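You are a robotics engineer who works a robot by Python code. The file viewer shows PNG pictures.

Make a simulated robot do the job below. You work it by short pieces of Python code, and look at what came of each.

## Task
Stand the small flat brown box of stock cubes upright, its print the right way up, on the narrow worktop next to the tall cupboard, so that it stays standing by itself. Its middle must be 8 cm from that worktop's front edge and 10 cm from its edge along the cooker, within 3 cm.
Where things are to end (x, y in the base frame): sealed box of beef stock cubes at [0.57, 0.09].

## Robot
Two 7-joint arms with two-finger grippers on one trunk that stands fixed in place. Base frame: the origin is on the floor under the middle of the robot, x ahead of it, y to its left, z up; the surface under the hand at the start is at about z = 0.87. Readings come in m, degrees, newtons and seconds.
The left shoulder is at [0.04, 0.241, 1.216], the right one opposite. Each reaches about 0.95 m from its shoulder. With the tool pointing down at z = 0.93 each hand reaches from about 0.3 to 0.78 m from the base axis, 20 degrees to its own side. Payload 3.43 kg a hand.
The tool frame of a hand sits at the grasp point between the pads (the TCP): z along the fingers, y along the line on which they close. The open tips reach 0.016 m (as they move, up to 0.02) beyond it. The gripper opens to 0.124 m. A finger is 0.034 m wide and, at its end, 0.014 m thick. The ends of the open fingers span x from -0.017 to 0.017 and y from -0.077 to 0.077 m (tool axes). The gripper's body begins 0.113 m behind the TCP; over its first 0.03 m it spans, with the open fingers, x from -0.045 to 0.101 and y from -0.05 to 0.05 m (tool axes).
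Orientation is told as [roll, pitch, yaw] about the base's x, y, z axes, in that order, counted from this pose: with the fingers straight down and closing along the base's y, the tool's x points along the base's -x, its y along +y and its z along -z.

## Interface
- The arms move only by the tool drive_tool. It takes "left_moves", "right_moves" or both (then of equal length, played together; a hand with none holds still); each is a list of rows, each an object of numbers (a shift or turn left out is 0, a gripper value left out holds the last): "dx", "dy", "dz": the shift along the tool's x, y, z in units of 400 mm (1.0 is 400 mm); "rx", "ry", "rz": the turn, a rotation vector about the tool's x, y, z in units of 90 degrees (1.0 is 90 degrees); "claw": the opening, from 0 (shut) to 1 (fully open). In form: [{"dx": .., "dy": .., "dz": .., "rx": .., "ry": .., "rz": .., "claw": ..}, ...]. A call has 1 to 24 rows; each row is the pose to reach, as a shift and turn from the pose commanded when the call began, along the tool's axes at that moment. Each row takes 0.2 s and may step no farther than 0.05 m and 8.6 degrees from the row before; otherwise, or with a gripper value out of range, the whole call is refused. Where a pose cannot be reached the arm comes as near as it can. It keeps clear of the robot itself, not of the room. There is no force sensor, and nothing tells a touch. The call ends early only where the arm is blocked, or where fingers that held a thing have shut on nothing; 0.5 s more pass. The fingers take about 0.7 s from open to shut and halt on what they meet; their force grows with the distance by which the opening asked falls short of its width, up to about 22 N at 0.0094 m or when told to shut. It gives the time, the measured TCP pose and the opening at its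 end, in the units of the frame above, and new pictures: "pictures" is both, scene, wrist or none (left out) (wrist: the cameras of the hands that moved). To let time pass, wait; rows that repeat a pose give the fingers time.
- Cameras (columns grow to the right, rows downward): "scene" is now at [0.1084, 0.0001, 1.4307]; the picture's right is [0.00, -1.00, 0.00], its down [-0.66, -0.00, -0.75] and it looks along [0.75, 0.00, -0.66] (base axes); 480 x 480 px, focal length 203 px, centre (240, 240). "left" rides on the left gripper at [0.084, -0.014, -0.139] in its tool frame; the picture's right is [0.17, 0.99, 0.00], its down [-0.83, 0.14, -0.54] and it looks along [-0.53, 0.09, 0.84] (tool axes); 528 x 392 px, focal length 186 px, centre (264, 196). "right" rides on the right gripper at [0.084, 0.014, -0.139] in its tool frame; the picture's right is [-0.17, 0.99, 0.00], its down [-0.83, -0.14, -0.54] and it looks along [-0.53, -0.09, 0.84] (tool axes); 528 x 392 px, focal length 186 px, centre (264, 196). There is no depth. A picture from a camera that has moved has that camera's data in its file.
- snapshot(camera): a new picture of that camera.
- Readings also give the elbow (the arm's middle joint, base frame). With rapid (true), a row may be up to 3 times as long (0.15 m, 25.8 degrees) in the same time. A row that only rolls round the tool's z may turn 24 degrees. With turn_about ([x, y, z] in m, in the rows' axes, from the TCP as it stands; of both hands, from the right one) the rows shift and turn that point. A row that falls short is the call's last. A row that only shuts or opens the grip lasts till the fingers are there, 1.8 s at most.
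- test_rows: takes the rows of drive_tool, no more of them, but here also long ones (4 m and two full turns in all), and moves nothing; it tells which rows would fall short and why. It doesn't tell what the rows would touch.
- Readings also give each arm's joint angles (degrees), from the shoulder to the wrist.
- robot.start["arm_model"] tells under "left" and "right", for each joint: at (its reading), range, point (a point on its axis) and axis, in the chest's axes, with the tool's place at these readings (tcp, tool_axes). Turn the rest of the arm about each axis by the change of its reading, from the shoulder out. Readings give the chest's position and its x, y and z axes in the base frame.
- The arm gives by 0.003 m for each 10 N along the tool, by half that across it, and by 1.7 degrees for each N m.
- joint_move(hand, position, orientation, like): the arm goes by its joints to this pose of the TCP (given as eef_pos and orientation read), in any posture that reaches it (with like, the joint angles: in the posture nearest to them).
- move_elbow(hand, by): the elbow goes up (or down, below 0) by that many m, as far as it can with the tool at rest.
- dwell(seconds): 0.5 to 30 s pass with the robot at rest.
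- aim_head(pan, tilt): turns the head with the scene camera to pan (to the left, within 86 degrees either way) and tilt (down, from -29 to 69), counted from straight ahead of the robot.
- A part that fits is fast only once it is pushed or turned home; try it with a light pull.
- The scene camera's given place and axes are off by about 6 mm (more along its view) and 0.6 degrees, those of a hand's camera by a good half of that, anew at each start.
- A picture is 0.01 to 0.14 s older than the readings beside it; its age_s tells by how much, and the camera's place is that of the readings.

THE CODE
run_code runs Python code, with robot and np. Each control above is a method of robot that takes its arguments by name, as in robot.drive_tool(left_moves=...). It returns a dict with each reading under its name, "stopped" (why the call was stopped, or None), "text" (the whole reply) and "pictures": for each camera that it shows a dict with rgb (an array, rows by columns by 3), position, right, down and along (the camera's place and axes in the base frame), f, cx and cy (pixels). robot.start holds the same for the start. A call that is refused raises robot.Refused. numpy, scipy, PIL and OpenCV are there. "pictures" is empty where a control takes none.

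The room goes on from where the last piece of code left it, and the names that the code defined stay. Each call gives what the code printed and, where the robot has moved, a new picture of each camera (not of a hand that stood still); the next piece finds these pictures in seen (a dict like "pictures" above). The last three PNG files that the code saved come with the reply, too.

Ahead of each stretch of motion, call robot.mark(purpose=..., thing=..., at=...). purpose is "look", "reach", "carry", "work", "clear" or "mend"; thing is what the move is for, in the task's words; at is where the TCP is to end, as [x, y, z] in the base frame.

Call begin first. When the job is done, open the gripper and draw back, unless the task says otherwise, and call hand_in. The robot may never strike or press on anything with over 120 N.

Request:
begin()

```text
The code runs in /workdir/runs/start0.
time: 0.0
left_eef_pos: [0.3435, 0.2344, 1.1289]
left_orientation: [-0.1, 0.1, 6.6]
left_opening: 0.1237
left_joint angles: [101.7, 58.5, -71.9, 132.1, -115.8, 134.5, -145.2]
left_elbow: [0.2503, 0.5397, 1.2676]
right_eef_pos: [0.4007, -0.1159, 1.1753]
right_orientation: [0.0, 0.0, 6.5]
right_opening: 0.1241
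right_joint angles: [113.6, 36.2, -82.7, 114.2, -107.6, 125.5, -148.8]
right_elbow: [0.3253, -0.4338, 1.3443]
chest position: [0.0002, 0.0006, 1.2151]
chest axes: [[1.0, 0.0, 0.0], [0.0, 1.0, 0.0], [0.0, 0.0, 1.0]]
head pan, tilt: [0.1, 41.3]
at 0 s; pictures: scene, right, left
```

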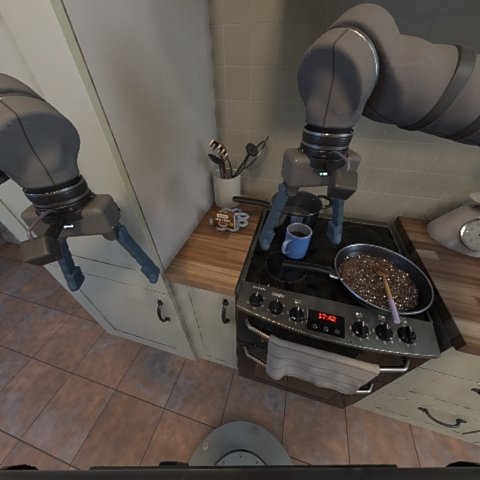

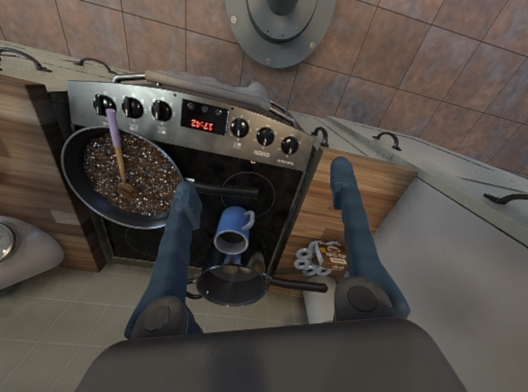

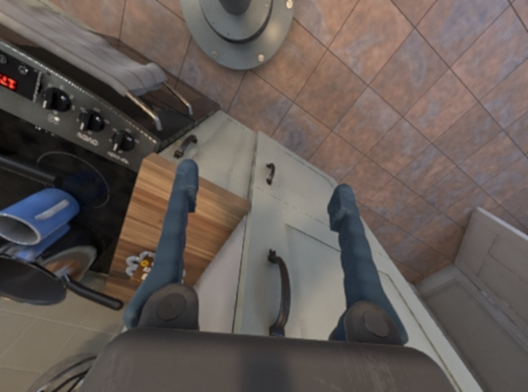

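```python
from PIL import Image
import cv2
print(robot.start.keys())
for k,p in robot.start['pictures'].items():
    print(k,{a:(b if a!='rgb' else b.shape) for a,b in p.items()})
print(robot.start['arm_model'])
def crop(p,box,s,name):
    im=Image.fromarray(p['rgb'] if isinstance(p,dict) else p).crop(box)
    im=im.resize((im.width*s,im.height*s),Image.BICUBIC); im.save(name)
P0=robot.start['pictures']
crop(P0['scene'],(150,150,310,310),6,'a.png')
crop(P0['right'],(270,210,370,310),9,'b.png')
crop(P0['left'],(80,130,260,310),5,'c.png')
```

```text
dict_keys(['stopped', 'text', 'time', 'left_eef_pos', 'left_orientation', 'left_opening', 'left_joint angles', 'left_elbow', 'right_eef_pos', 'right_orientation', 'right_opening', 'right_joint angles', 'right_elbow', 'chest position', 'chest axes', 'head pan, tilt', 'pictures', 'arm_model'])
scene {'position': array([1.0840e-01, 1.0000e-04, 1.4307e+00]), 'right': array([ 0.001, -1.   ,  0.   ]), 'down': array([-6.607e-01, -6.000e-04, -7.507e-01]), 'along': array([ 7.507e-01,  7.000e-04, -6.607e-01]), 'f': 203.2, 'cx': 240.0, 'cy': 240.0, 'age_s': 0.015, 'rgb': (480, 480, 3)}
right {'position': array([ 0.3146, -0.1103,  1.3149]), 'right': array([0.0521, 0.9986, 0.0021]), 'down': array([ 0.8402, -0.045 ,  0.5404]), 'along': array([ 0.5397, -0.0263, -0.8414]), 'f': 186.1, 'cx': 264.0, 'cy': 196.0, 'age_s': 0.044, 'rgb': (392, 528, 3)}
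left {'position': array([0.2629, 0.2097, 1.2668]), 'right': array([-0.2811,  0.9597, -0.0014]), 'down': array([0.8083, 0.2375, 0.5389]), 'along': array([ 0.5175,  0.1503, -0.8423]), 'f': 186.1, 'cx': 264.0, 'cy': 196.0, 'age_s': 0.045, 'rgb': (392, 528, 3)}
{'left': {'at': [101.68, 58.51, -71.88, 132.11, -115.81, 134.47, -145.2], 'range': [[-66.0, 170.0], [-23.0, 147.0], [-147.0, 147.0], [2.0, 144.0], [-164.0, 164.0], [-164.0, 164.0], [-172.0, 172.0]], 'point': [[0.04, 0.1683, 0.0], [0.04, 0.2412, 0.0], [0.0962, 0.3349, 0.0116], [0.2502, 0.5381, 0.0534], [0.2986, 0.4473, 0.0951], [0.3436, 0.2346, 0.1577], [0.3435, 0.2345, 0.1027]], 'axis': [[0.0, -1.0, 0.0], [-0.2025, 0.0, 0.9793], [-0.5116, -0.8527, -0.1058], [0.4521, -0.1625, -0.877], [-0.199, 0.9401, -0.2767], [0.4078, 0.765, 0.4984], [0.0007, 0.0019, 1.0]], 'slides': [False, False, False, False, False, False, False], 'tcp': [0.3434, 0.2341, -0.0873], 'tool_axes': [[-0.9931, -0.1171, 0.001], [-0.1171, 0.9931, -0.0018], [-0.0007, -0.0019, -1.0]]}, 'right': {'at': [113.65, 36.16, -82.74, 114.21, -107.59, 125.53, -148.85], 'range': [[-66.0, 170.0], [-23.0, 147.0], [-147.0, 147.0], [2.0, 144.0], [-164.0, 164.0], [-164.0, 164.0], [-172.0, 172.0]], 'point': [[0.04, -0.1684, 0.0], [0.04, -0.2413, 0.0], [0.1213, -0.3061, 0.0356], [0.3261, -0.4323, 0.1296], [0.3682, -0.3354, 0.1632], [0.3997, -0.1153, 0.2055], [0.3997, -0.1153, 0.1505]], 'axis': [[0.0, -1.0, 0.0], [0.4011, 0.0, -0.916], [0.7396, -0.59, 0.3238], [-0.4662, -0.1021, 0.8788], [0.1394, 0.9724, 0.1869], [-0.5294, 0.6862, -0.4989], [-0.0004, 0.0015, -1.0]], 'slides': [False, False, False, False, False, False, False], 'tcp': [0.3996, -0.115, -0.0395], 'tool_axes': [[-0.9935, -0.1135, 0.0003], [-0.1135, 0.9935, 0.0015], [-0.0004, 0.0015, -1.0]]}}
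at 0 s; pictures: a.png, b.png, c.png
```

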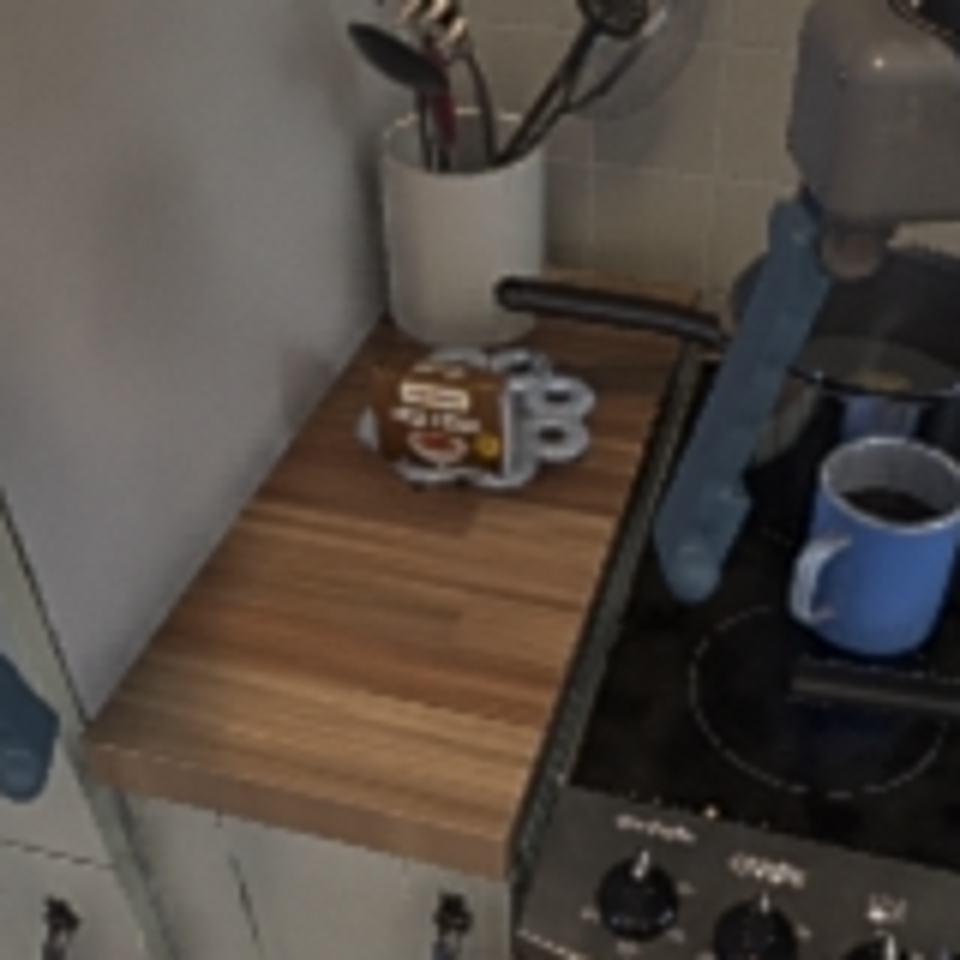

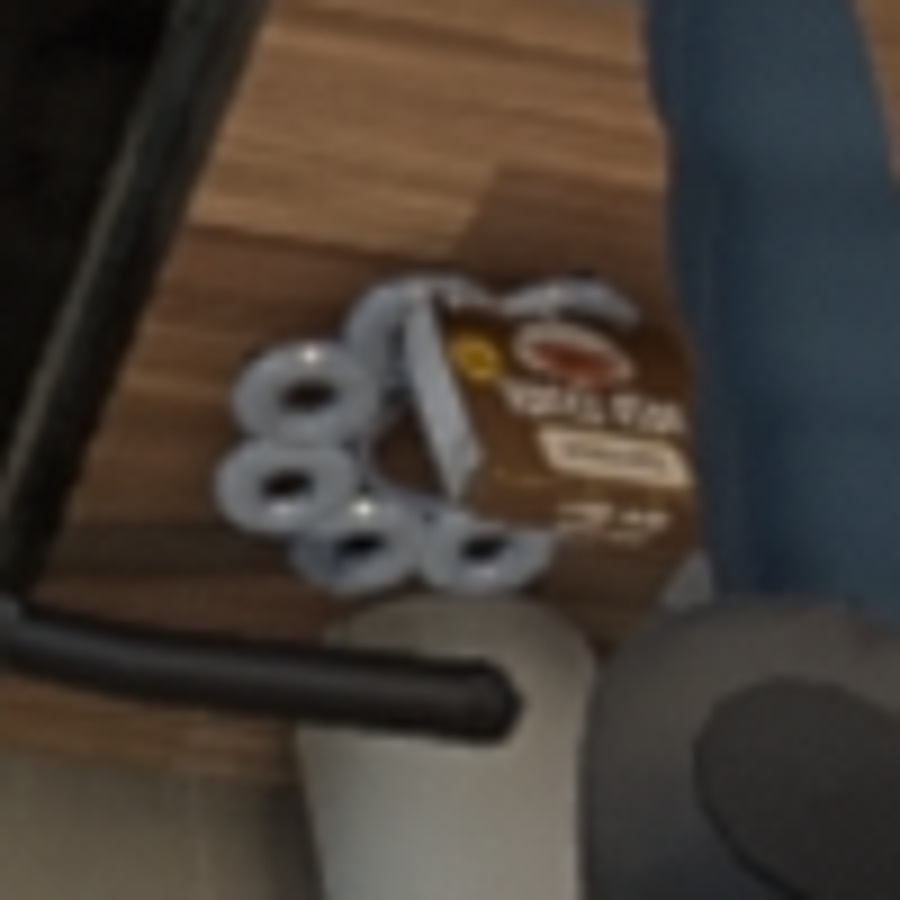

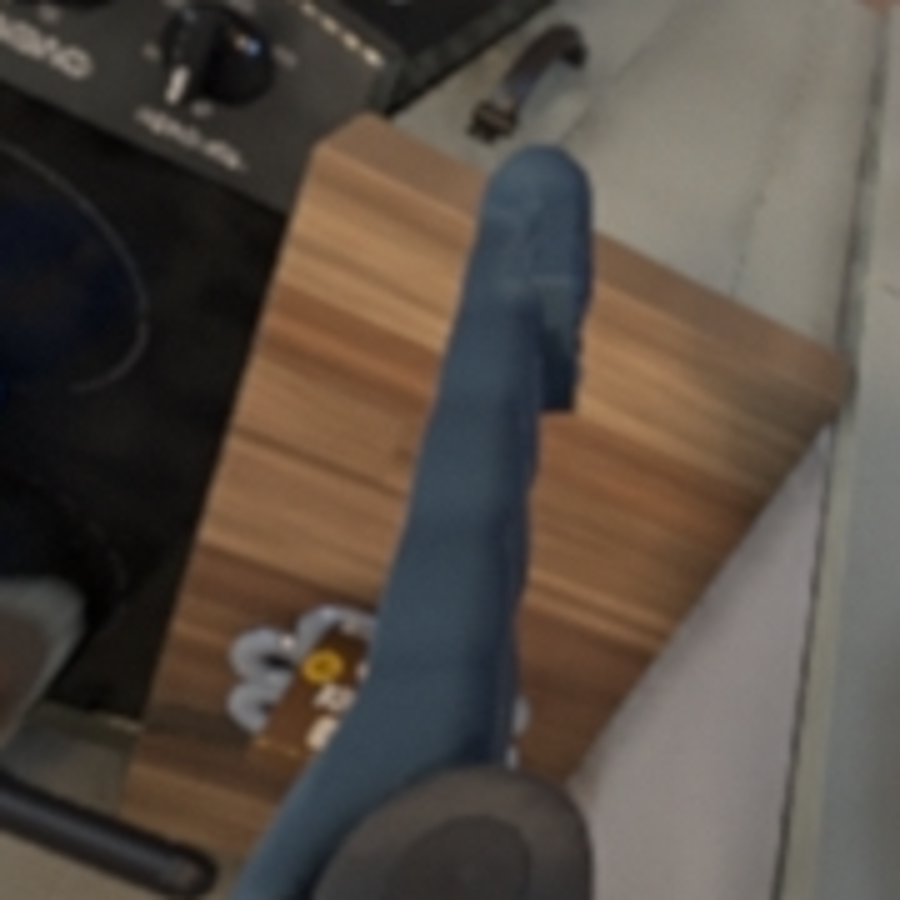

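```python
def ray(p,u,v):
    d=np.array(p['along'])+np.array(p['right'])*(u-p['cx'])/p['f']+np.array(p['down'])*(v-p['cy'])/p['f']
    return np.array(p['position']),d/np.linalg.norm(d)
def onz(p,u,v,z):
    o,d=ray(p,u,v); return o+d*(z-o[2])/d[2]
def tri(obs):
    A=np.zeros((3,3));b=np.zeros(3)
    for p,u,v in obs:
        o,d=ray(p,u,v);M=np.eye(3)-np.outer(d,d);A+=M;b+=M@o
    x=np.linalg.solve(A,b)
    return x.round(4),[np.round(proj(p,x)-[u,v],1) for p,u,v in obs]
def proj(p,x):
    r=np.array(x)-p['position'];z=r@p['along']
    return np.array([p['cx']+p['f']*(r@p['right'])/z,p['cy']+p['f']*(r@p['down'])/z])
S,R,L=P0['scene'],P0['right'],P0['left']
def avg(cam,n=6):
    ps=[robot.snapshot(camera=cam)['pictures'][cam] for i in range(n)]
    p=dict(ps[0]);p['rgb']=np.mean([q['rgb'].astype(float) for q in ps],0).round().astype(np.uint8)
    return p
S,R,L=avg('scene'),avg('right'),avg('left')
print('front right top',tri([(S,150+510/6,150+838/6),(L,80+314/5,130+150/5)]))
print('front left top',tri([(S,150+85/6,150+737/6),(L,80+848/5,130+398/5)]))
print('yellow',tri([(S,150+487/6,150+445/6),(L,80+322/5,130+666/5),(R,270+477/9,210+357/9)]))
print('handle tip',tri([(S,150+500/6,150+293/6),(L,80+213/5,130+880/5),(R,270+520/9,210+705/9)]))
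crop(S,(200,195,260,245),16,'a.png')
crop(R,(285,228,360,288),13,'b.png')
crop(R,(260,120,440,340),5,'c.png')
```

```text
front right top (array([0.4665, 0.0156, 0.9154]), [array([-0.1,  0.4]), array([-0.3,  0.6])])
front left top (array([0.5376, 0.2516, 0.9039]), [array([-0.3,  1. ]), array([-0.6,  1.3])])
yellow (array([0.7244, 0.0327, 0.9657]), [array([0.4, 0.5]), array([0.1, 0.2]), array([0.5, 0.6])])
handle tip (array([0.7693, 0.026 , 1.0487]), [array([-0.2,  0.5]), array([-0.3,  0.5]), array([-0.2,  0.4])])
at 0 s; pictures: a.png, b.png, c.png
```

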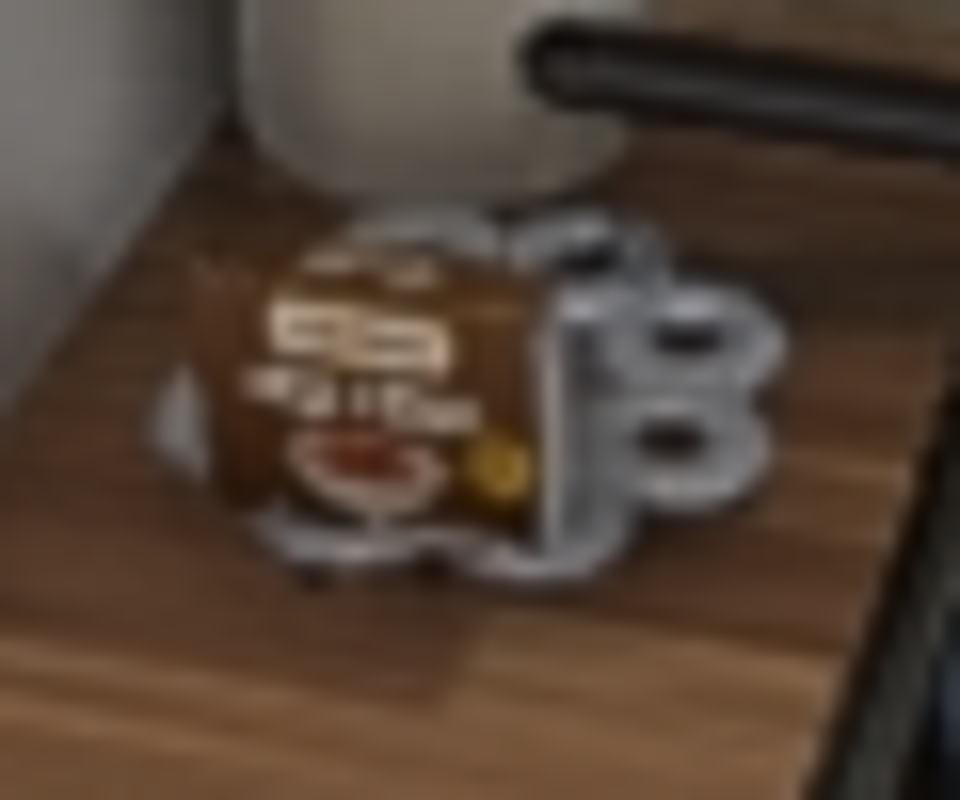

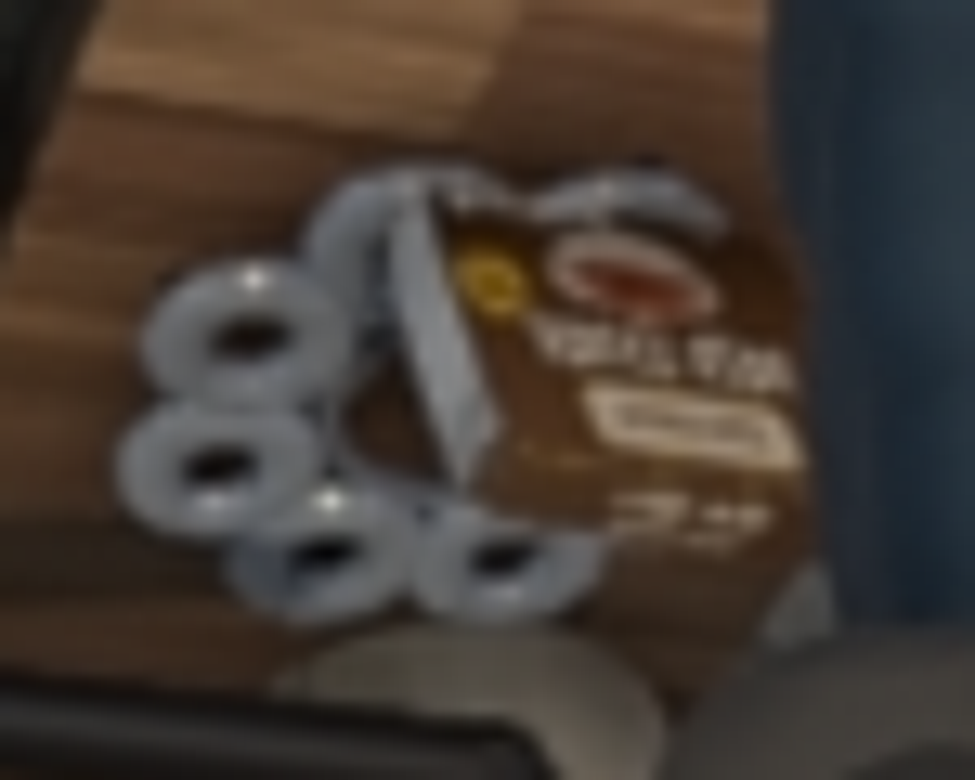

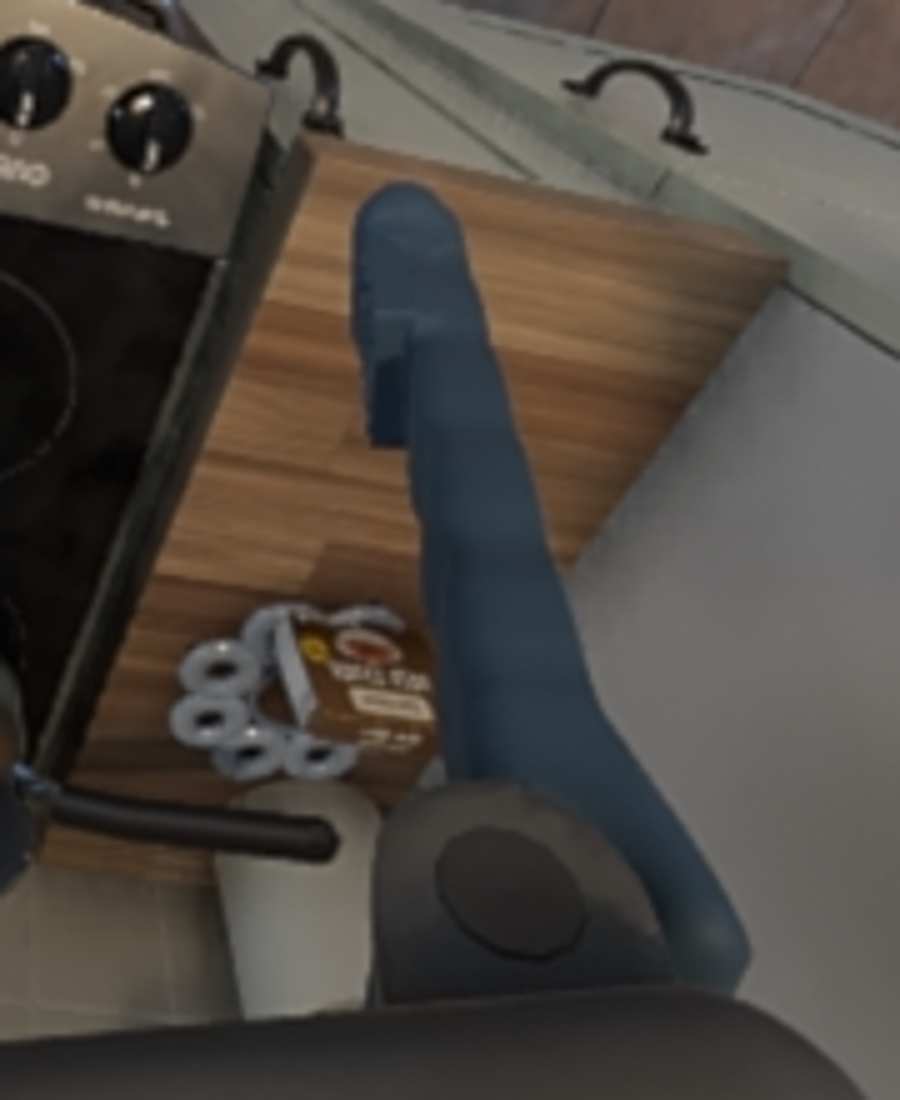

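```python
s=lambda u,v:(S,200+u/16-.5,195+v/16-.5)
r=lambda u,v:(R,285+u/13-.5,228+v/13-.5)
s=lambda u,v:(S,200+u/16,195+v/16)
r=lambda u,v:(R,285+u/13,228+v/13)
for n,a,b in [('TR',(540,312),(500,425)),('BR',(540,548),(428,188)),('yellow',(500,465),(492,282)),('label c',(360,335),(692,425)),('bowl',(365,462),(635,285)),('toptext',(372,265),(690,517)),('ring1',(675,442),(248,337)),('ring2',(688,340),(218,466)),('ring3',(590,258),(322,555)),('label TL',(272,297),(803,466)),('label BR',(448,370),(585,392))]:
    print(n,tri([s(*a),r(*b)]))
print('front right top',tri([(S,150+510/6,150+838/6),(L,80+314/5,130+150/5),(R,260+315/5,120+152/5)]))
print('front left top',tri([(S,150+85/6,150+737/6),(L,80+848/5,130+398/5),(R,260+790/5,120+266/5)]))
crop(L,(115,235,195,295),12,'a.png')
crop(S,(180,120,340,280),6,'b.png')
crop(S,(0,0,480,480),2,'c.png')
```

```text
TR (array([0.7186, 0.022 , 1.0102]), [array([0.4, 1.4]), array([0.8, 2. ])])
BR (array([0.7204, 0.0238, 0.9437]), [array([0.3, 0.7]), array([0.5, 0.9])])
yellow (array([0.729 , 0.0334, 0.9625]), [array([0.2, 0.6]), array([0.4, 0.8])])
label c (array([0.7354, 0.0655, 0.9955]), [array([0.1, 0.6]), array([0.3, 0.9])])
bowl (array([0.7376, 0.0665, 0.9571]), [array([0.2, 0.5]), array([0.3, 0.7])])
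toptext (array([0.7482, 0.0631, 1.007 ]), [array([0.1, 0.5]), array([0.2, 0.7])])
ring1 (array([ 0.784 , -0.0089,  0.9288]), [array([0.2, 0.5]), array([0.3, 0.7])])
ring2 (array([ 0.8363, -0.0126,  0.9248]), [array([0.1, 0.4]), array([0.2, 0.6])])
ring3 (array([0.8644, 0.0142, 0.9321]), [array([0.1, 0.5]), array([0.2, 0.7])])
label TL (array([0.7398, 0.0859, 1.003 ]), [array([0.1, 0.6]), array([0.4, 0.9])])
label BR (array([0.7313, 0.0451, 0.9891]), [array([0.1, 0.5]), array([0.3, 0.7])])
front right top (array([0.4631, 0.0153, 0.9163]), [array([0. , 1.2]), array([-0.8, -0.9]), array([0.7, 2.2])])
front left top (array([0.5306, 0.2493, 0.9113]), [array([-0.7,  1.3]), array([-1. ,  0.7]), array([-0.1,  0.8])])
at 0 s; pictures: a.png, b.png, c.png
```

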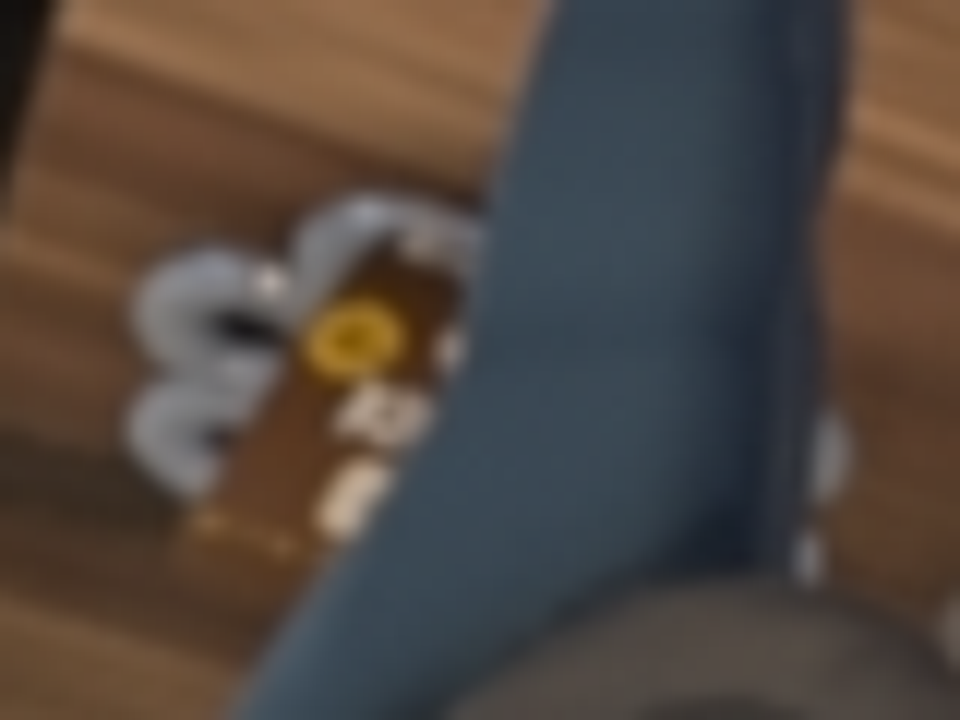

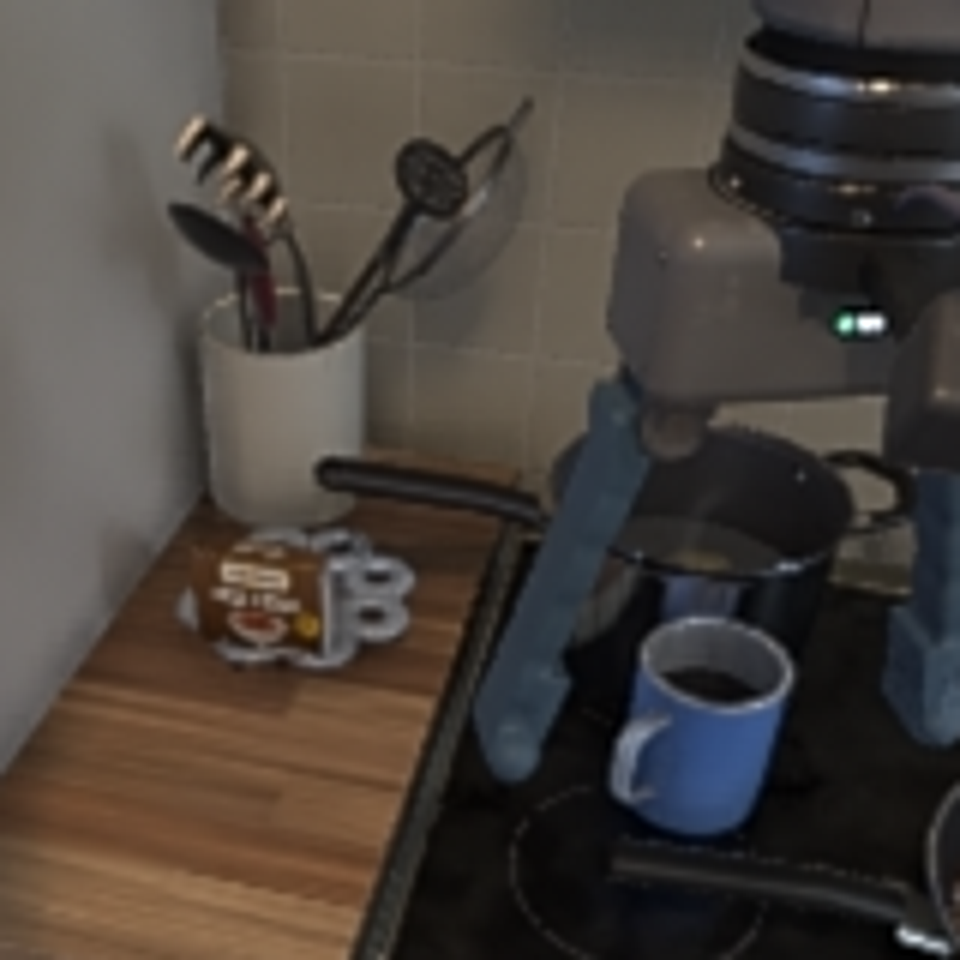

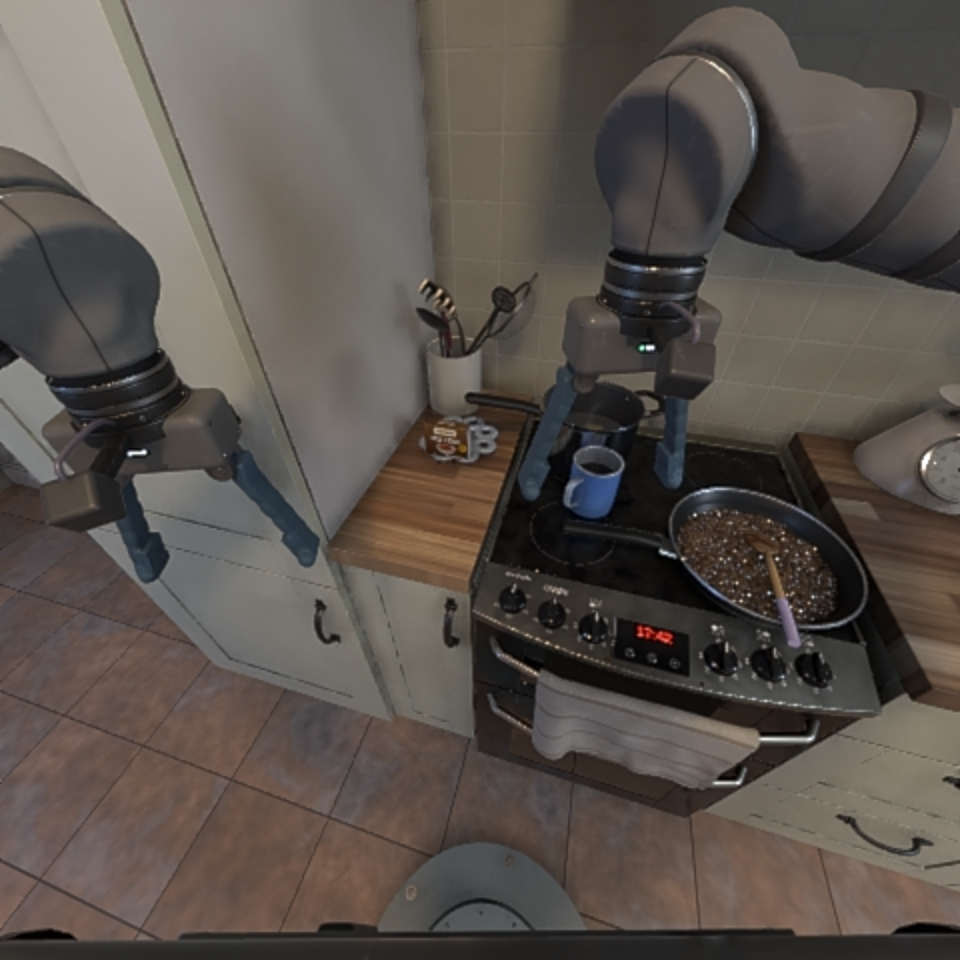

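```python
from scipy.spatial.transform import Rotation as Ro, Slerp
R0=np.diag([-1.,1,-1])
def rot(rpy): return Ro.from_euler('xyz',rpy,degrees=True).as_matrix()@R0
def mkrows(p0,M0,poses,claws=None):
    rows=[]
    for i,(p,M) in enumerate(poses):
        d=M0.T@(np.array(p)-p0)/0.4; rv=Ro.from_matrix(M0.T@M).as_rotvec(degrees=True)/90
        row=dict(dx=d[0],dy=d[1],dz=d[2],rx=rv[0],ry=rv[1],rz=rv[2])
        if claws is not None and claws[i] is not None: row['claw']=claws[i]
        rows.append({k:float(v) for k,v in row.items()})
    return rows
p0=np.array(robot.start['right_eef_pos']);M0=rot(robot.start['right_orientation'])
print('handle root',tri([(S,180+540/6,120+512/6),(R,260+55/5,120+802/5)]))
print('back left',onz(S,150+388/6,150+318/6,.912),'right edge',onz(S,150+680/6,150+350/6,.912),onz(S,150+510/6,150+838/6,.912),onz(S,150+85/6,150+737/6,.912))
for pit in(-30,-40,-50):
    Mg=rot([0,pit,-13]);g=np.array([.743,.063,.98])
    pre=g-.10*Mg[:,2]
    t=robot.test_rows(right_moves=mkrows(p0,M0,[(pre,Mg),(g,Mg),(g+[-.02,0,.03],Mg),([.57,.09,.99],Mg),([.57,.09,.955],Mg),(np.array([.57,.09,.955])-.12*Mg[:,2],Mg)]))
    print(pit,pre,t)
```

```text
handle root (array([ 0.7826, -0.1148,  1.0137]), [array([0. , 0.3]), array([0.1, 0.4])])
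back left [0.97045897 0.12431019 0.912     ] right edge [ 0.922904   -0.10869018  0.912     ] [0.47041706 0.01555901 0.912     ] [0.53527996 0.24804059 0.912     ]
-30 [0.6942815  0.07424755 1.06660254] {'stopped': None, 'text': 'every row is in reach', 'every row is in reach': '', 'pictures': {}}
-40 [0.6803687  0.07745958 1.05660444] {'stopped': None, 'text': 'right hand would fall short: row 6 (row 6: the arm would meet the other arm; short by 0.099 m and 0.0 degrees; no clear posture reaches the last pose from here; it does with the tool turned by [3.0, 15.0, 0.0] degrees about the base axes)', 'right hand would fall short': 'row 6 (row 6: the arm would meet the other arm; short by 0.099 m and 0.0 degrees; no clear posture reaches the last pose from here; it does with the tool turned by [3.0, 15.0, 0.0] degrees about the base axes)', 'pictures': {}}
-50 [0.66835892 0.08023225 1.04427876] {'stopped': None, 'text': 'right hand would fall short: row 4, 5, 6 (row 4: the arm would meet the other arm; short by 0.017 m and 0.0 degrees; no clear posture reaches the last pose from here; it does with the tool turned by [9.0, 9.0, 8.0] degrees about the base axes)', 'right hand would fall short': 'row 4, 5, 6 (row 4: the arm would meet the other arm; short by 0.017 m and 0.0 degrees; no clear posture reaches the last pose from here; it does with the tool turned by [9.0, 9.0, 8.0] degrees about the base axes)', 'pictures': {}}
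at 0 s; pictures: scene
```

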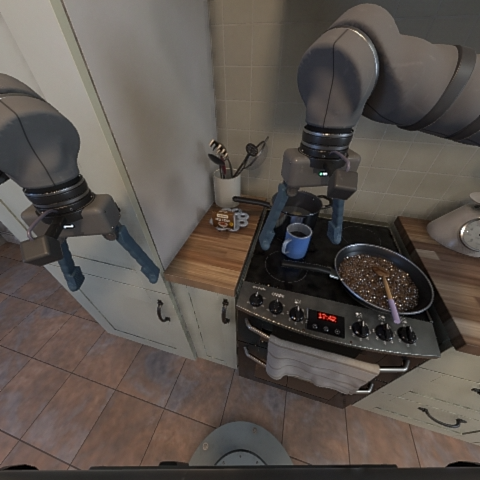

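```python
cmd={'p':p0.copy(),'M':M0.copy()}
def ease(t): return t*t*(3-2*t)
def line(p1,M1,n):
    sl=Slerp([0,1],Ro.from_matrix([cmd['M'],M1]))
    return [(cmd['p']+(np.array(p1)-cmd['p'])*ease((i+1)/n),sl(ease((i+1)/n)).as_matrix()) for i in range(n)]
def go(poses,claws=None,pictures='none'):
    rows=mkrows(cmd['p'],cmd['M'],poses,claws)
    t=robot.test_rows(right_moves=rows)
    if 'every row' not in t['text']:
        print('NOT MOVED',t['text']);return None
    o=robot.drive_tool(right_moves=rows,pictures=pictures)
    cmd['p'],cmd['M']=np.array(poses[-1][0]),poses[-1][1]
    print(o['text']);return o
Mg=rot([0,-32,-12]);g=np.array([.743,.063,.98]);pre=g-.10*Mg[:,2]
print(robot.test_rows(right_moves=mkrows(p0,M0,[(pre,Mg),(g,Mg),(g+[-.02,0,.03],Mg),([.57,.09,.99],Mg),([.57,.09,.955],Mg),(np.array([.57,.09,.955])-.08*Mg[:,2],Mg)]))['text'])
robot.mark(purpose='reach',thing='box of stock cubes',at=g.tolist())
o=go(line(pre,Mg,12))
```

```text
every row is in reach
time: 3.0
left_eef_pos: [0.3435, 0.2344, 1.1289]
left_orientation: [-0.1, 0.1, 6.6]
left_opening: 0.1237
left_joint angles: [101.7, 58.5, -71.9, 132.1, -115.8, 134.5, -145.2]
left_elbow: [0.2503, 0.5397, 1.2676]
right_eef_pos: [0.6906, 0.0752, 1.0663]
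right_orientation: [-0.1, -31.7, -11.9]
right_opening: 0.1241
right_joint angles: [99.9, -3.4, -96.0, 62.7, -139.8, 99.2, -130.6]
right_elbow: [0.3979, -0.1912, 1.2737]
right joints allow a turn about the tool's z of: [310.0, -50.0]
chest position: [0.0002, 0.0006, 1.2151]
chest axes: [[1.0, 0.0, 0.0], [0.0, 1.0, 0.0], [0.0, 0.0, 1.0]]
head pan, tilt: [0.1, 41.3]
at 3 s; pictures: scene, right
```

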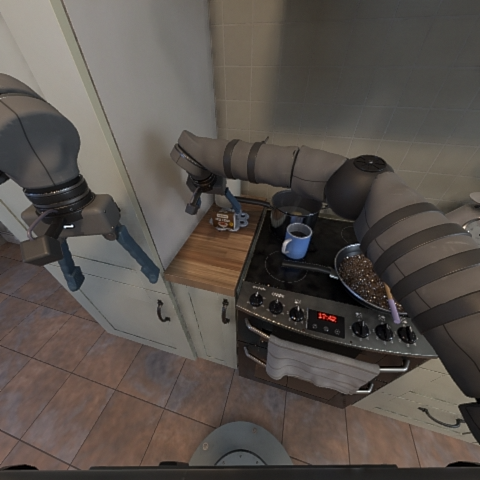

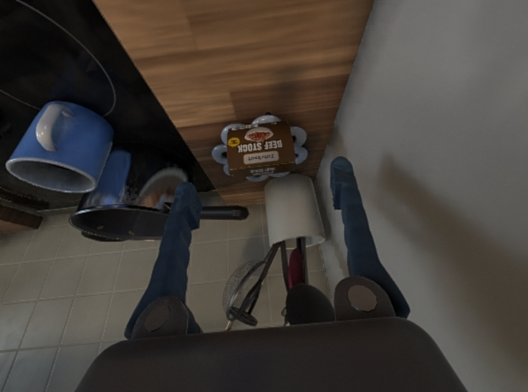

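```python
R1=avg('right');S1=avg('scene')
def bright(p,gm=0.65): return (255*(p['rgb']/255.)**gm).astype(np.uint8)
crop(bright(R1),(205,105,315,195),9,'a.png')
crop(bright(S1),(165,120,285,250),7,'b.png')
print({a:b for a,b in R1.items() if a!='rgb'})
```

```text
{'position': array([0.5526, 0.1181, 1.1407]), 'right': array([0.344 , 0.9349, 0.0864]), 'down': array([ 0.3866, -0.2249,  0.8944]), 'along': array([ 0.8557, -0.2743, -0.4388]), 'f': 186.1, 'cx': 264.0, 'cy': 196.0, 'age_s': 0.039}
at 3 s; pictures: a.png, b.png
```

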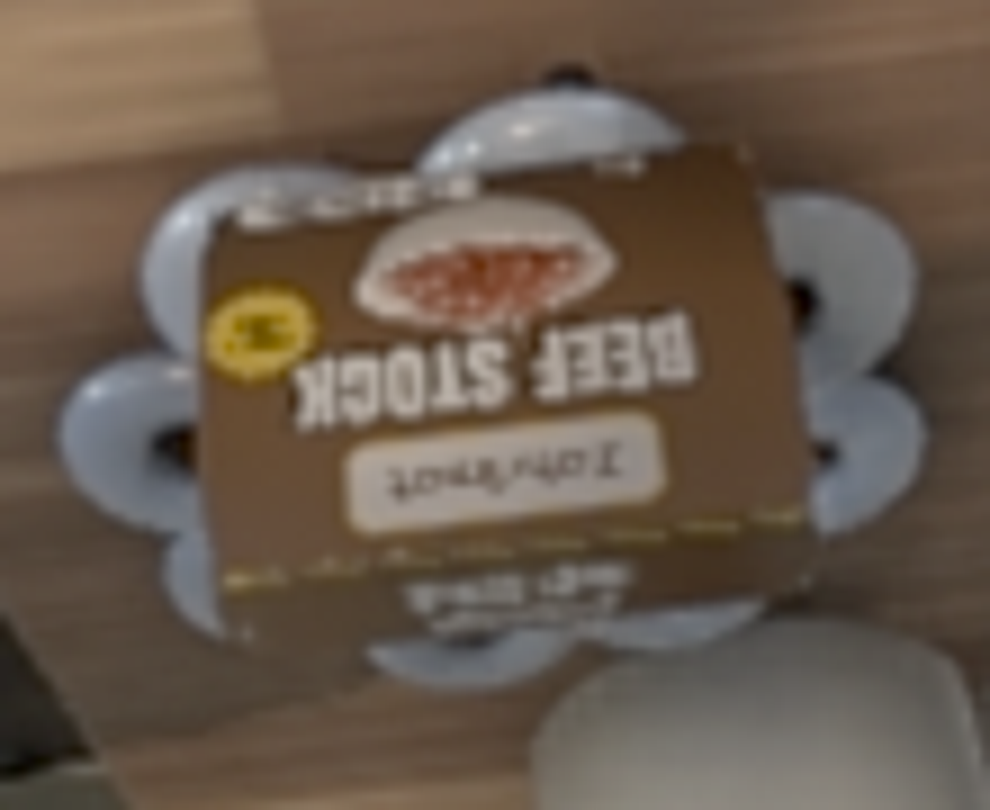

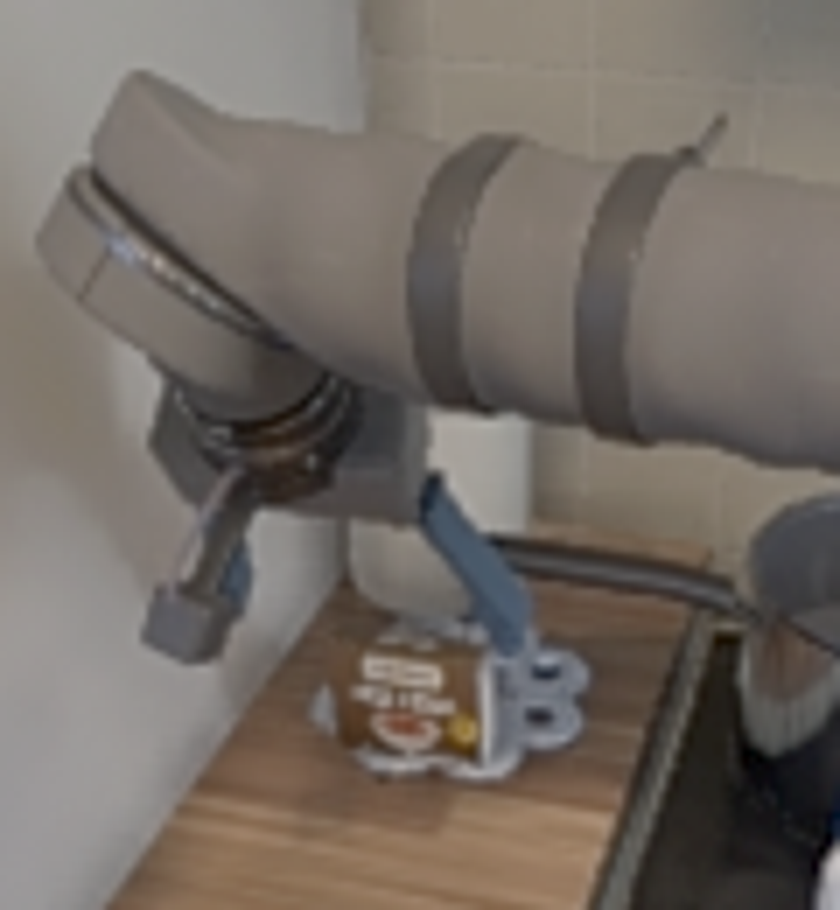

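```python
r1=lambda u,v:(R1,205+u/9,105+v/9)
l=lambda u,v:(L,115+u/12,235+v/12)
feats={'yellow':[s(500,465),r(492,282),r1(260,333),l(353,340)],
'label c':[s(360,335),r(692,425),r1(505,472)],
'label TL':[s(272,297),r(803,466),r1(665,497)],
'label BR':[s(448,370),r(585,392),r1(345,448)],
'bowl':[s(365,462),r(635,285),r1(485,280)],
'toptext':[s(372,265),r(690,517),r1(520,597)],
'BR':[s(540,548),r(432,195),r1(208,216),l(385,240)],
'TR':[s(540,312),r(500,440),r1(205,585),l(178,515)],
'TL':[s(195,268),r1(828,515)],
'BL':[s(220,495),r1(748,142)],
'foot':[s(315,580),r(648,160),r1(570,75)],
'handle':[(S,150+500/6,150+293/6),(L,80+213/5,130+880/5),(R,270+520/9,210+705/9),(R1,249,213)],
'FR':[(S,150+510/6,150+838/6),(L,80+314/5,130+150/5),(R,260+315/5,120+158/5)],
'FL':[(S,150+85/6,150+737/6),(L,80+848/5,130+398/5),(R,260+790/5,120+266/5)]}
for k,v in feats.items(): print(k,tri(v))
# rectified views
def rect(p,o,a,b,w,h,res):
    uu,vv=np.meshgrid(np.arange(w)-w/2+.5,np.arange(h)-h/2+.5)
    X=np.array(o)+uu[...,None]*res*np.array(a)+vv[...,None]*res*np.array(b)-p['position']
    z=X@p['along'];mx=p['cx']+p['f']*(X@p['right'])/z-.5;my=p['cy']+p['f']*(X@p['down'])/z-.5
    return cv2.remap(bright(p),mx.astype('f4'),my.astype('f4'),cv2.INTER_CUBIC)
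c=tri(feats['label c'])[0];c[2]-=.02
ya=np.radians(-12);a=[np.sin(ya),-np.cos(ya),0]
Image.fromarray(np.vstack([np.hstack([rect(p,c,a,[0,0,-1],500,480,.00025) for p in pp]) for pp in((R1,R),(S,L))])).save('a.png')
```

```text
yellow (array([0.7213, 0.032 , 0.9678]), [array([0.5, 0.7]), array([0.7, 0.5]), array([1.6, 0.6]), array([-0.8, -0. ])])
label c (array([0.7281, 0.0636, 0.9999]), [array([0.5, 0.7]), array([0.6, 0.5]), array([0.6, 1. ])])
label TL (array([0.7334, 0.0838, 1.0069]), [array([0.5, 0.7]), array([0.6, 0.7]), array([0.7, 0.7])])
label BR (array([0.7218, 0.0432, 0.9946]), [array([0.5, 0.7]), array([0.7, 0. ]), array([0.8, 2. ])])
bowl (array([0.7277, 0.0637, 0.9647]), [array([0.6, 0.5]), array([0.7, 0.5]), array([0.6, 0.3])])
toptext (array([0.7393, 0.0607, 1.0124]), [array([0.5, 0.6]), array([0.6, 0.3]), array([0.8, 0.8])])
BR (array([0.7205, 0.0247, 0.9435]), [array([0. , 0.7]), array([0.5, 0.3]), array([2. , 1.2]), array([-1.3, -0.3])])
TR (array([0.7211, 0.0223, 1.0094]), [array([0.3, 1.1]), array([0.7, 1.2]), array([1.2, 0.9]), array([-0.6, -0.1])])
TL (array([0.7381, 0.1032, 1.0136]), [array([-0. ,  0.3]), array([0.1, 0.9])])
BL (array([0.7295, 0.1025, 0.9546]), [array([-0.2,  0.3]), array([-0.5,  1.1])])
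foot (array([0.7316, 0.0791, 0.9258]), [array([0.4, 0.5]), array([0.6, 0.4]), array([0.4, 0.3])])
handle (array([0.7685, 0.0258, 1.0493]), [array([-0.2,  0.4]), array([-0.5,  0.5]), array([-0.1,  0.4]), array([ 0.2, -0.3])])
FR (array([0.4645, 0.0152, 0.9156]), [array([0.1, 1. ]), array([-0.6, -0.4]), array([0.5, 1.4])])
FL (array([0.5306, 0.2493, 0.9113]), [array([-0.7,  1.3]), array([-1. ,  0.7]), array([-0.1,  0.8])])
at 3 s; pictures: a.png
```

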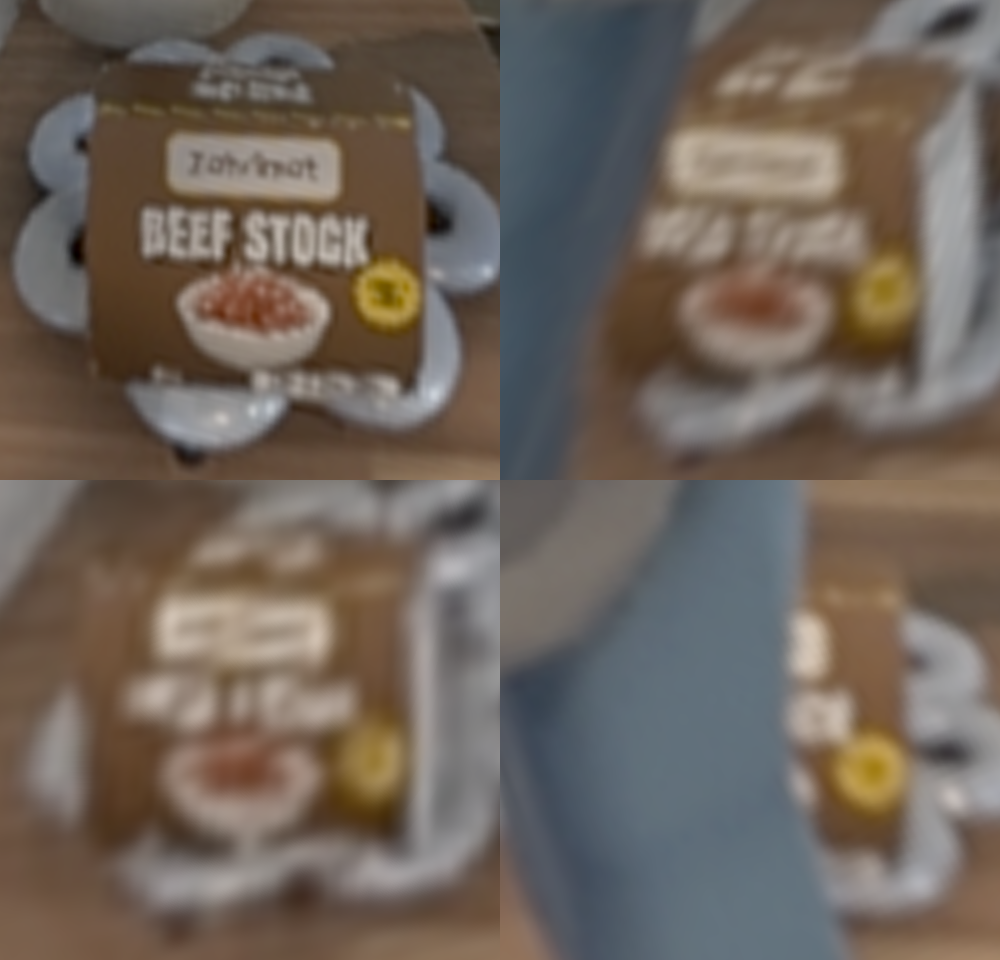

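```python
from scipy.optimize import least_squares
feats['plank']=[s(475,622),r(468,138),r1(280,146)]
print(tri(feats['plank']))
def adj(p,e):
    B=np.array([p['right'],p['down'],p['along']]).T
    B2=B@Ro.from_rotvec(e[3:]).as_matrix();q=dict(p)
    q['position']=p['position']+B@e[:3];q['right'],q['down'],q['along']=B2.T;return q
names=list(feats)
def cid(p): return 0 if (p is S or p is S1) else (2 if p is L else 1)
def res(x):
    E=x[:18].reshape(3,6);X=dict(zip(names,x[18:].reshape(-1,3)));out=[]
    for k in names:
        for p,u,v in feats[k]:
            out+=list((proj(adj(p,E[cid(p)]),X[k])-[u,v])/(.35 if k in('yellow','label c','bowl','foot') else .8))
    sg=np.array([[.004]*3+[.007]*3,[.002]*3+[.004]*3,[.002]*3+[.004]*3])
    out+=list((E/sg).ravel())
    out+=[(X['FR'][2]-X['FL'][2])/.0005,(X['FR'][2]-X['plank'][2])/.0005]
    return out
x0=np.r_[np.zeros(18),np.ravel([tri(feats[k])[0] for k in names])]
so=least_squares(res,x0,x_scale=.01);E=so.x[:18].reshape(3,6);print(so.cost,E.round(4))
for k,v in zip(names,so.x[18:].reshape(-1,3)):print(k,v.round(4))
# worktop height by matching its grain between the two hand pictures
Ra,R1a,Sa=adj(R,E[1]),adj(R1,E[1]),adj(S,E[0])
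fw=np.array([.961,-.276,0]);lf=np.array([.276,.961,0])
for z in np.arange(.895,.935,.004):
    ims=[cv2.GaussianBlur(rect(p,[.665,.02,z],-lf,-fw,80,80,.001).astype('f4').mean(2),(0,0),1.5) for p in (Ra,R1a,Sa)]
    ims=[i-cv2.GaussianBlur(i,(0,0),12) for i in ims]
    print(round(z,3),np.corrcoef([i.ravel() for i in ims])[1].round(3))
Image.fromarray(np.hstack([rect(p,[.68,.07,.915],-lf,-fw,330,520,.001) for p in (Ra,R1a,Sa)])).save('a.png')
```

```text
(array([0.7187, 0.0367, 0.9284]), [array([ 1.1, -0.6]), array([0.6, 0.2]), array([ 0.9, -2.8])])
18.87995911014204 [[-0.0004  0.0017 -0.0016 -0.0026  0.0019  0.0017]
 [ 0.0013  0.0001 -0.0007  0.0017  0.0013  0.0036]
 [-0.0015 -0.0003  0.0003  0.0021 -0.0012 -0.0008]]
yellow [0.7204 0.0321 0.967 ]
label c [0.729  0.0645 0.9977]
label TL [0.7345 0.0848 1.005 ]
label BR [0.722  0.0441 0.9919]
bowl [0.7291 0.0645 0.9623]
toptext [0.7399 0.0614 1.0107]
BR [0.7182 0.0252 0.9432]
TR [0.7205 0.0224 1.0082]
TL [0.7505 0.1041 1.0039]
BL [0.7421 0.1043 0.9401]
foot [0.7334 0.0804 0.9227]
handle [0.7679 0.0265 1.0491]
FR [0.461  0.016  0.9196]
FL [0.5238 0.2454 0.9195]
plank [0.7276 0.0346 0.9198]
0.895 [ 0.145  1.    -0.445]
0.899 [ 0.269  1.    -0.422]
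0.903 [ 0.427  1.    -0.295]
0.907 [ 0.544  1.    -0.063]
0.911 [0.681 1.    0.238]
0.915 [0.816 1.    0.626]
0.919 [0.919 1.    0.875]
0.923 [0.97  1.    0.912]
0.927 [0.908 1.    0.784]
0.931 [0.817 1.    0.637]
0.935 [0.661 1.    0.206]
at 3 s; pictures: a.png
```

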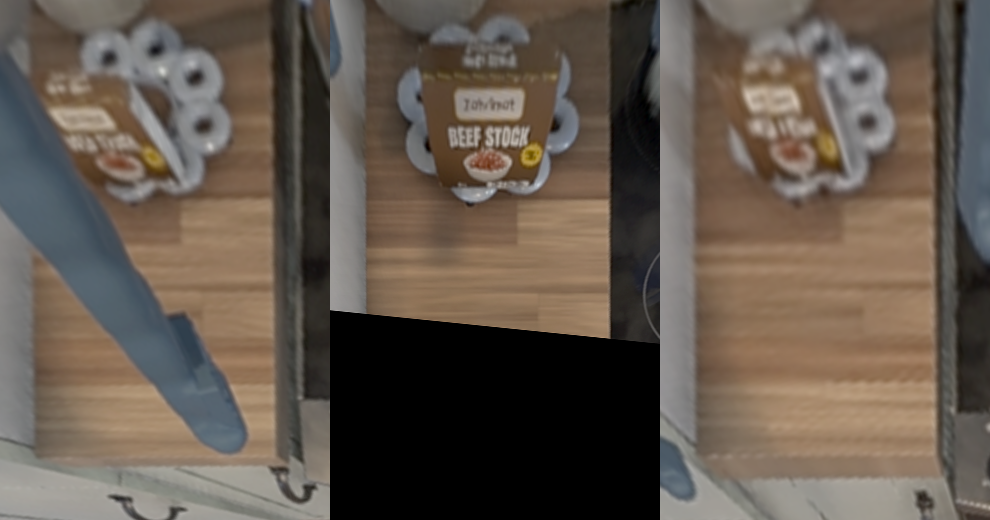

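```python
Mg=rot([0,-32,-15.5]);g=np.array([.7405,.0615,.979])
robot.mark(purpose='reach',thing='box of stock cubes',at=g.tolist())
ps=line(g,Mg,6)
o=go(ps,[1,1,.95,.92,.9,.9])
if o and not o['stopped']:
    R2=avg('right',3)
    crop(bright(R2),(160,100,370,280),4,'a.png')
    o=go([(g,Mg)],[.59])
```

```text
time: 4.8
left_eef_pos: [0.3435, 0.2344, 1.1289]
left_orientation: [-0.1, 0.1, 6.6]
left_opening: 0.1237
left_joint angles: [101.7, 58.5, -71.9, 132.1, -115.8, 134.5, -145.2]
left_elbow: [0.2503, 0.5397, 1.2676]
right_eef_pos: [0.7411, 0.063, 0.9797]
right_orientation: [-0.1, -32.1, -15.3]
right_opening: 0.1108
right_joint angles: [90.8, -8.8, -98.4, 46.3, -140.9, 89.1, -130.4]
right_elbow: [0.3973, -0.1569, 1.216]
right joints allow a turn about the tool's z of: [310.0, -40.0]
chest position: [0.0002, 0.0006, 1.2151]
chest axes: [[1.0, 0.0, 0.0], [0.0, 1.0, 0.0], [0.0, 0.0, 1.0]]
head pan, tilt: [0.1, 41.3]
time: 5.8
left_eef_pos: [0.3435, 0.2345, 1.1289]
left_orientation: [-0.1, 0.1, 6.6]
left_opening: 0.1237
left_joint angles: [101.7, 58.5, -71.9, 132.1, -115.8, 134.5, -145.2]
left_elbow: [0.2503, 0.5397, 1.2676]
right_eef_pos: [0.7411, 0.063, 0.9797]
right_orientation: [-0.2, -32.1, -15.3]
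right_opening: 0.0915
right_joint angles: [90.8, -8.8, -98.4, 46.3, -140.9, 89.1, -130.4]
right_elbow: [0.3973, -0.1569, 1.216]
right joints allow a turn about the tool's z of: [310.0, -40.0]
chest position: [0.0002, 0.0006, 1.2151]
chest axes: [[1.0, 0.0, 0.0], [0.0, 1.0, 0.0], [0.0, 0.0, 1.0]]
head pan, tilt: [0.1, 41.3]
at 6 s; pictures: scene, right, a.png
```

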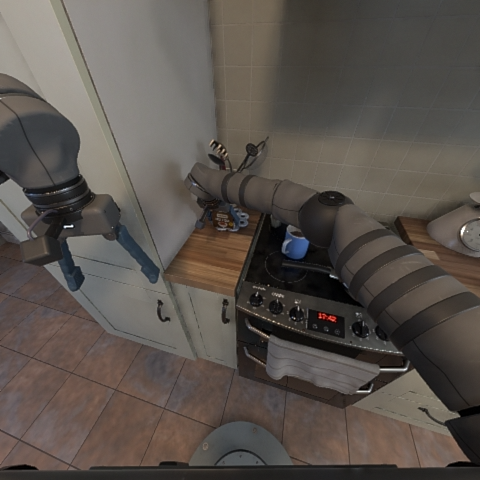

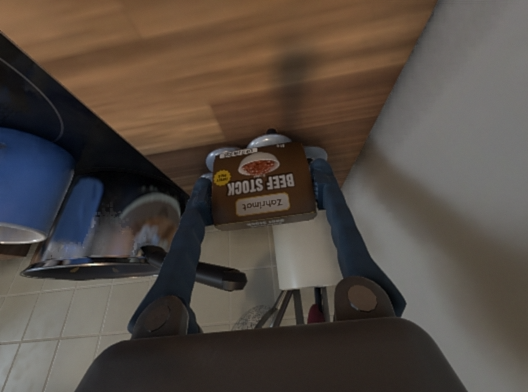

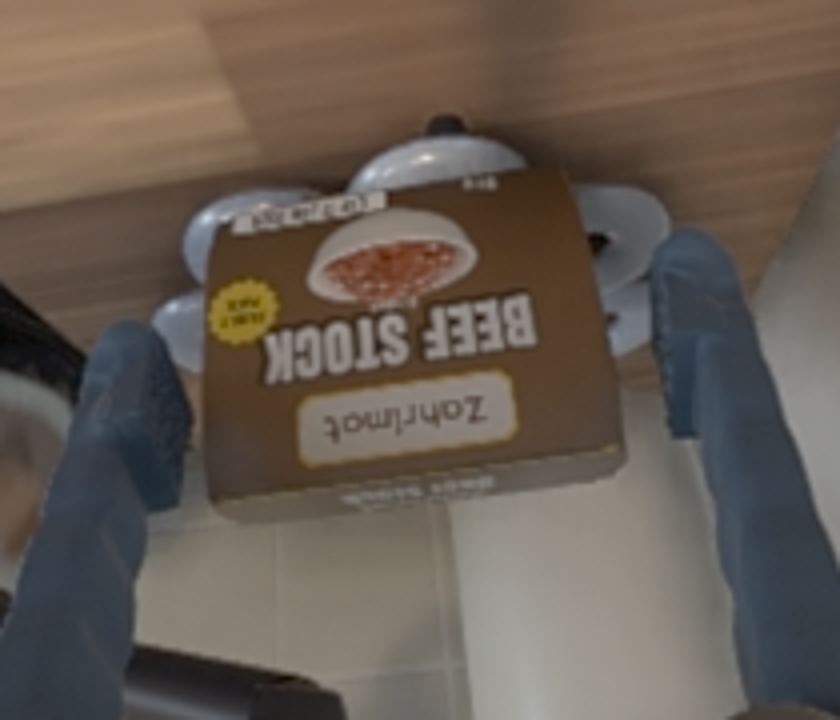

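```python
R3=avg('right');S3=avg('scene')
crop(bright(R3),(180,115,350,255),6,'a.png')
crop(bright(R2),(180,115,350,255),6,'b.png')
crop(bright(S3),(180,170,270,250),10,'c.png')
print(R3['position'],R2['position'])
```

```text
[0.605  0.1139 1.0527] [0.605  0.1139 1.0526]
at 6 s; pictures: a.png, b.png, c.png
```

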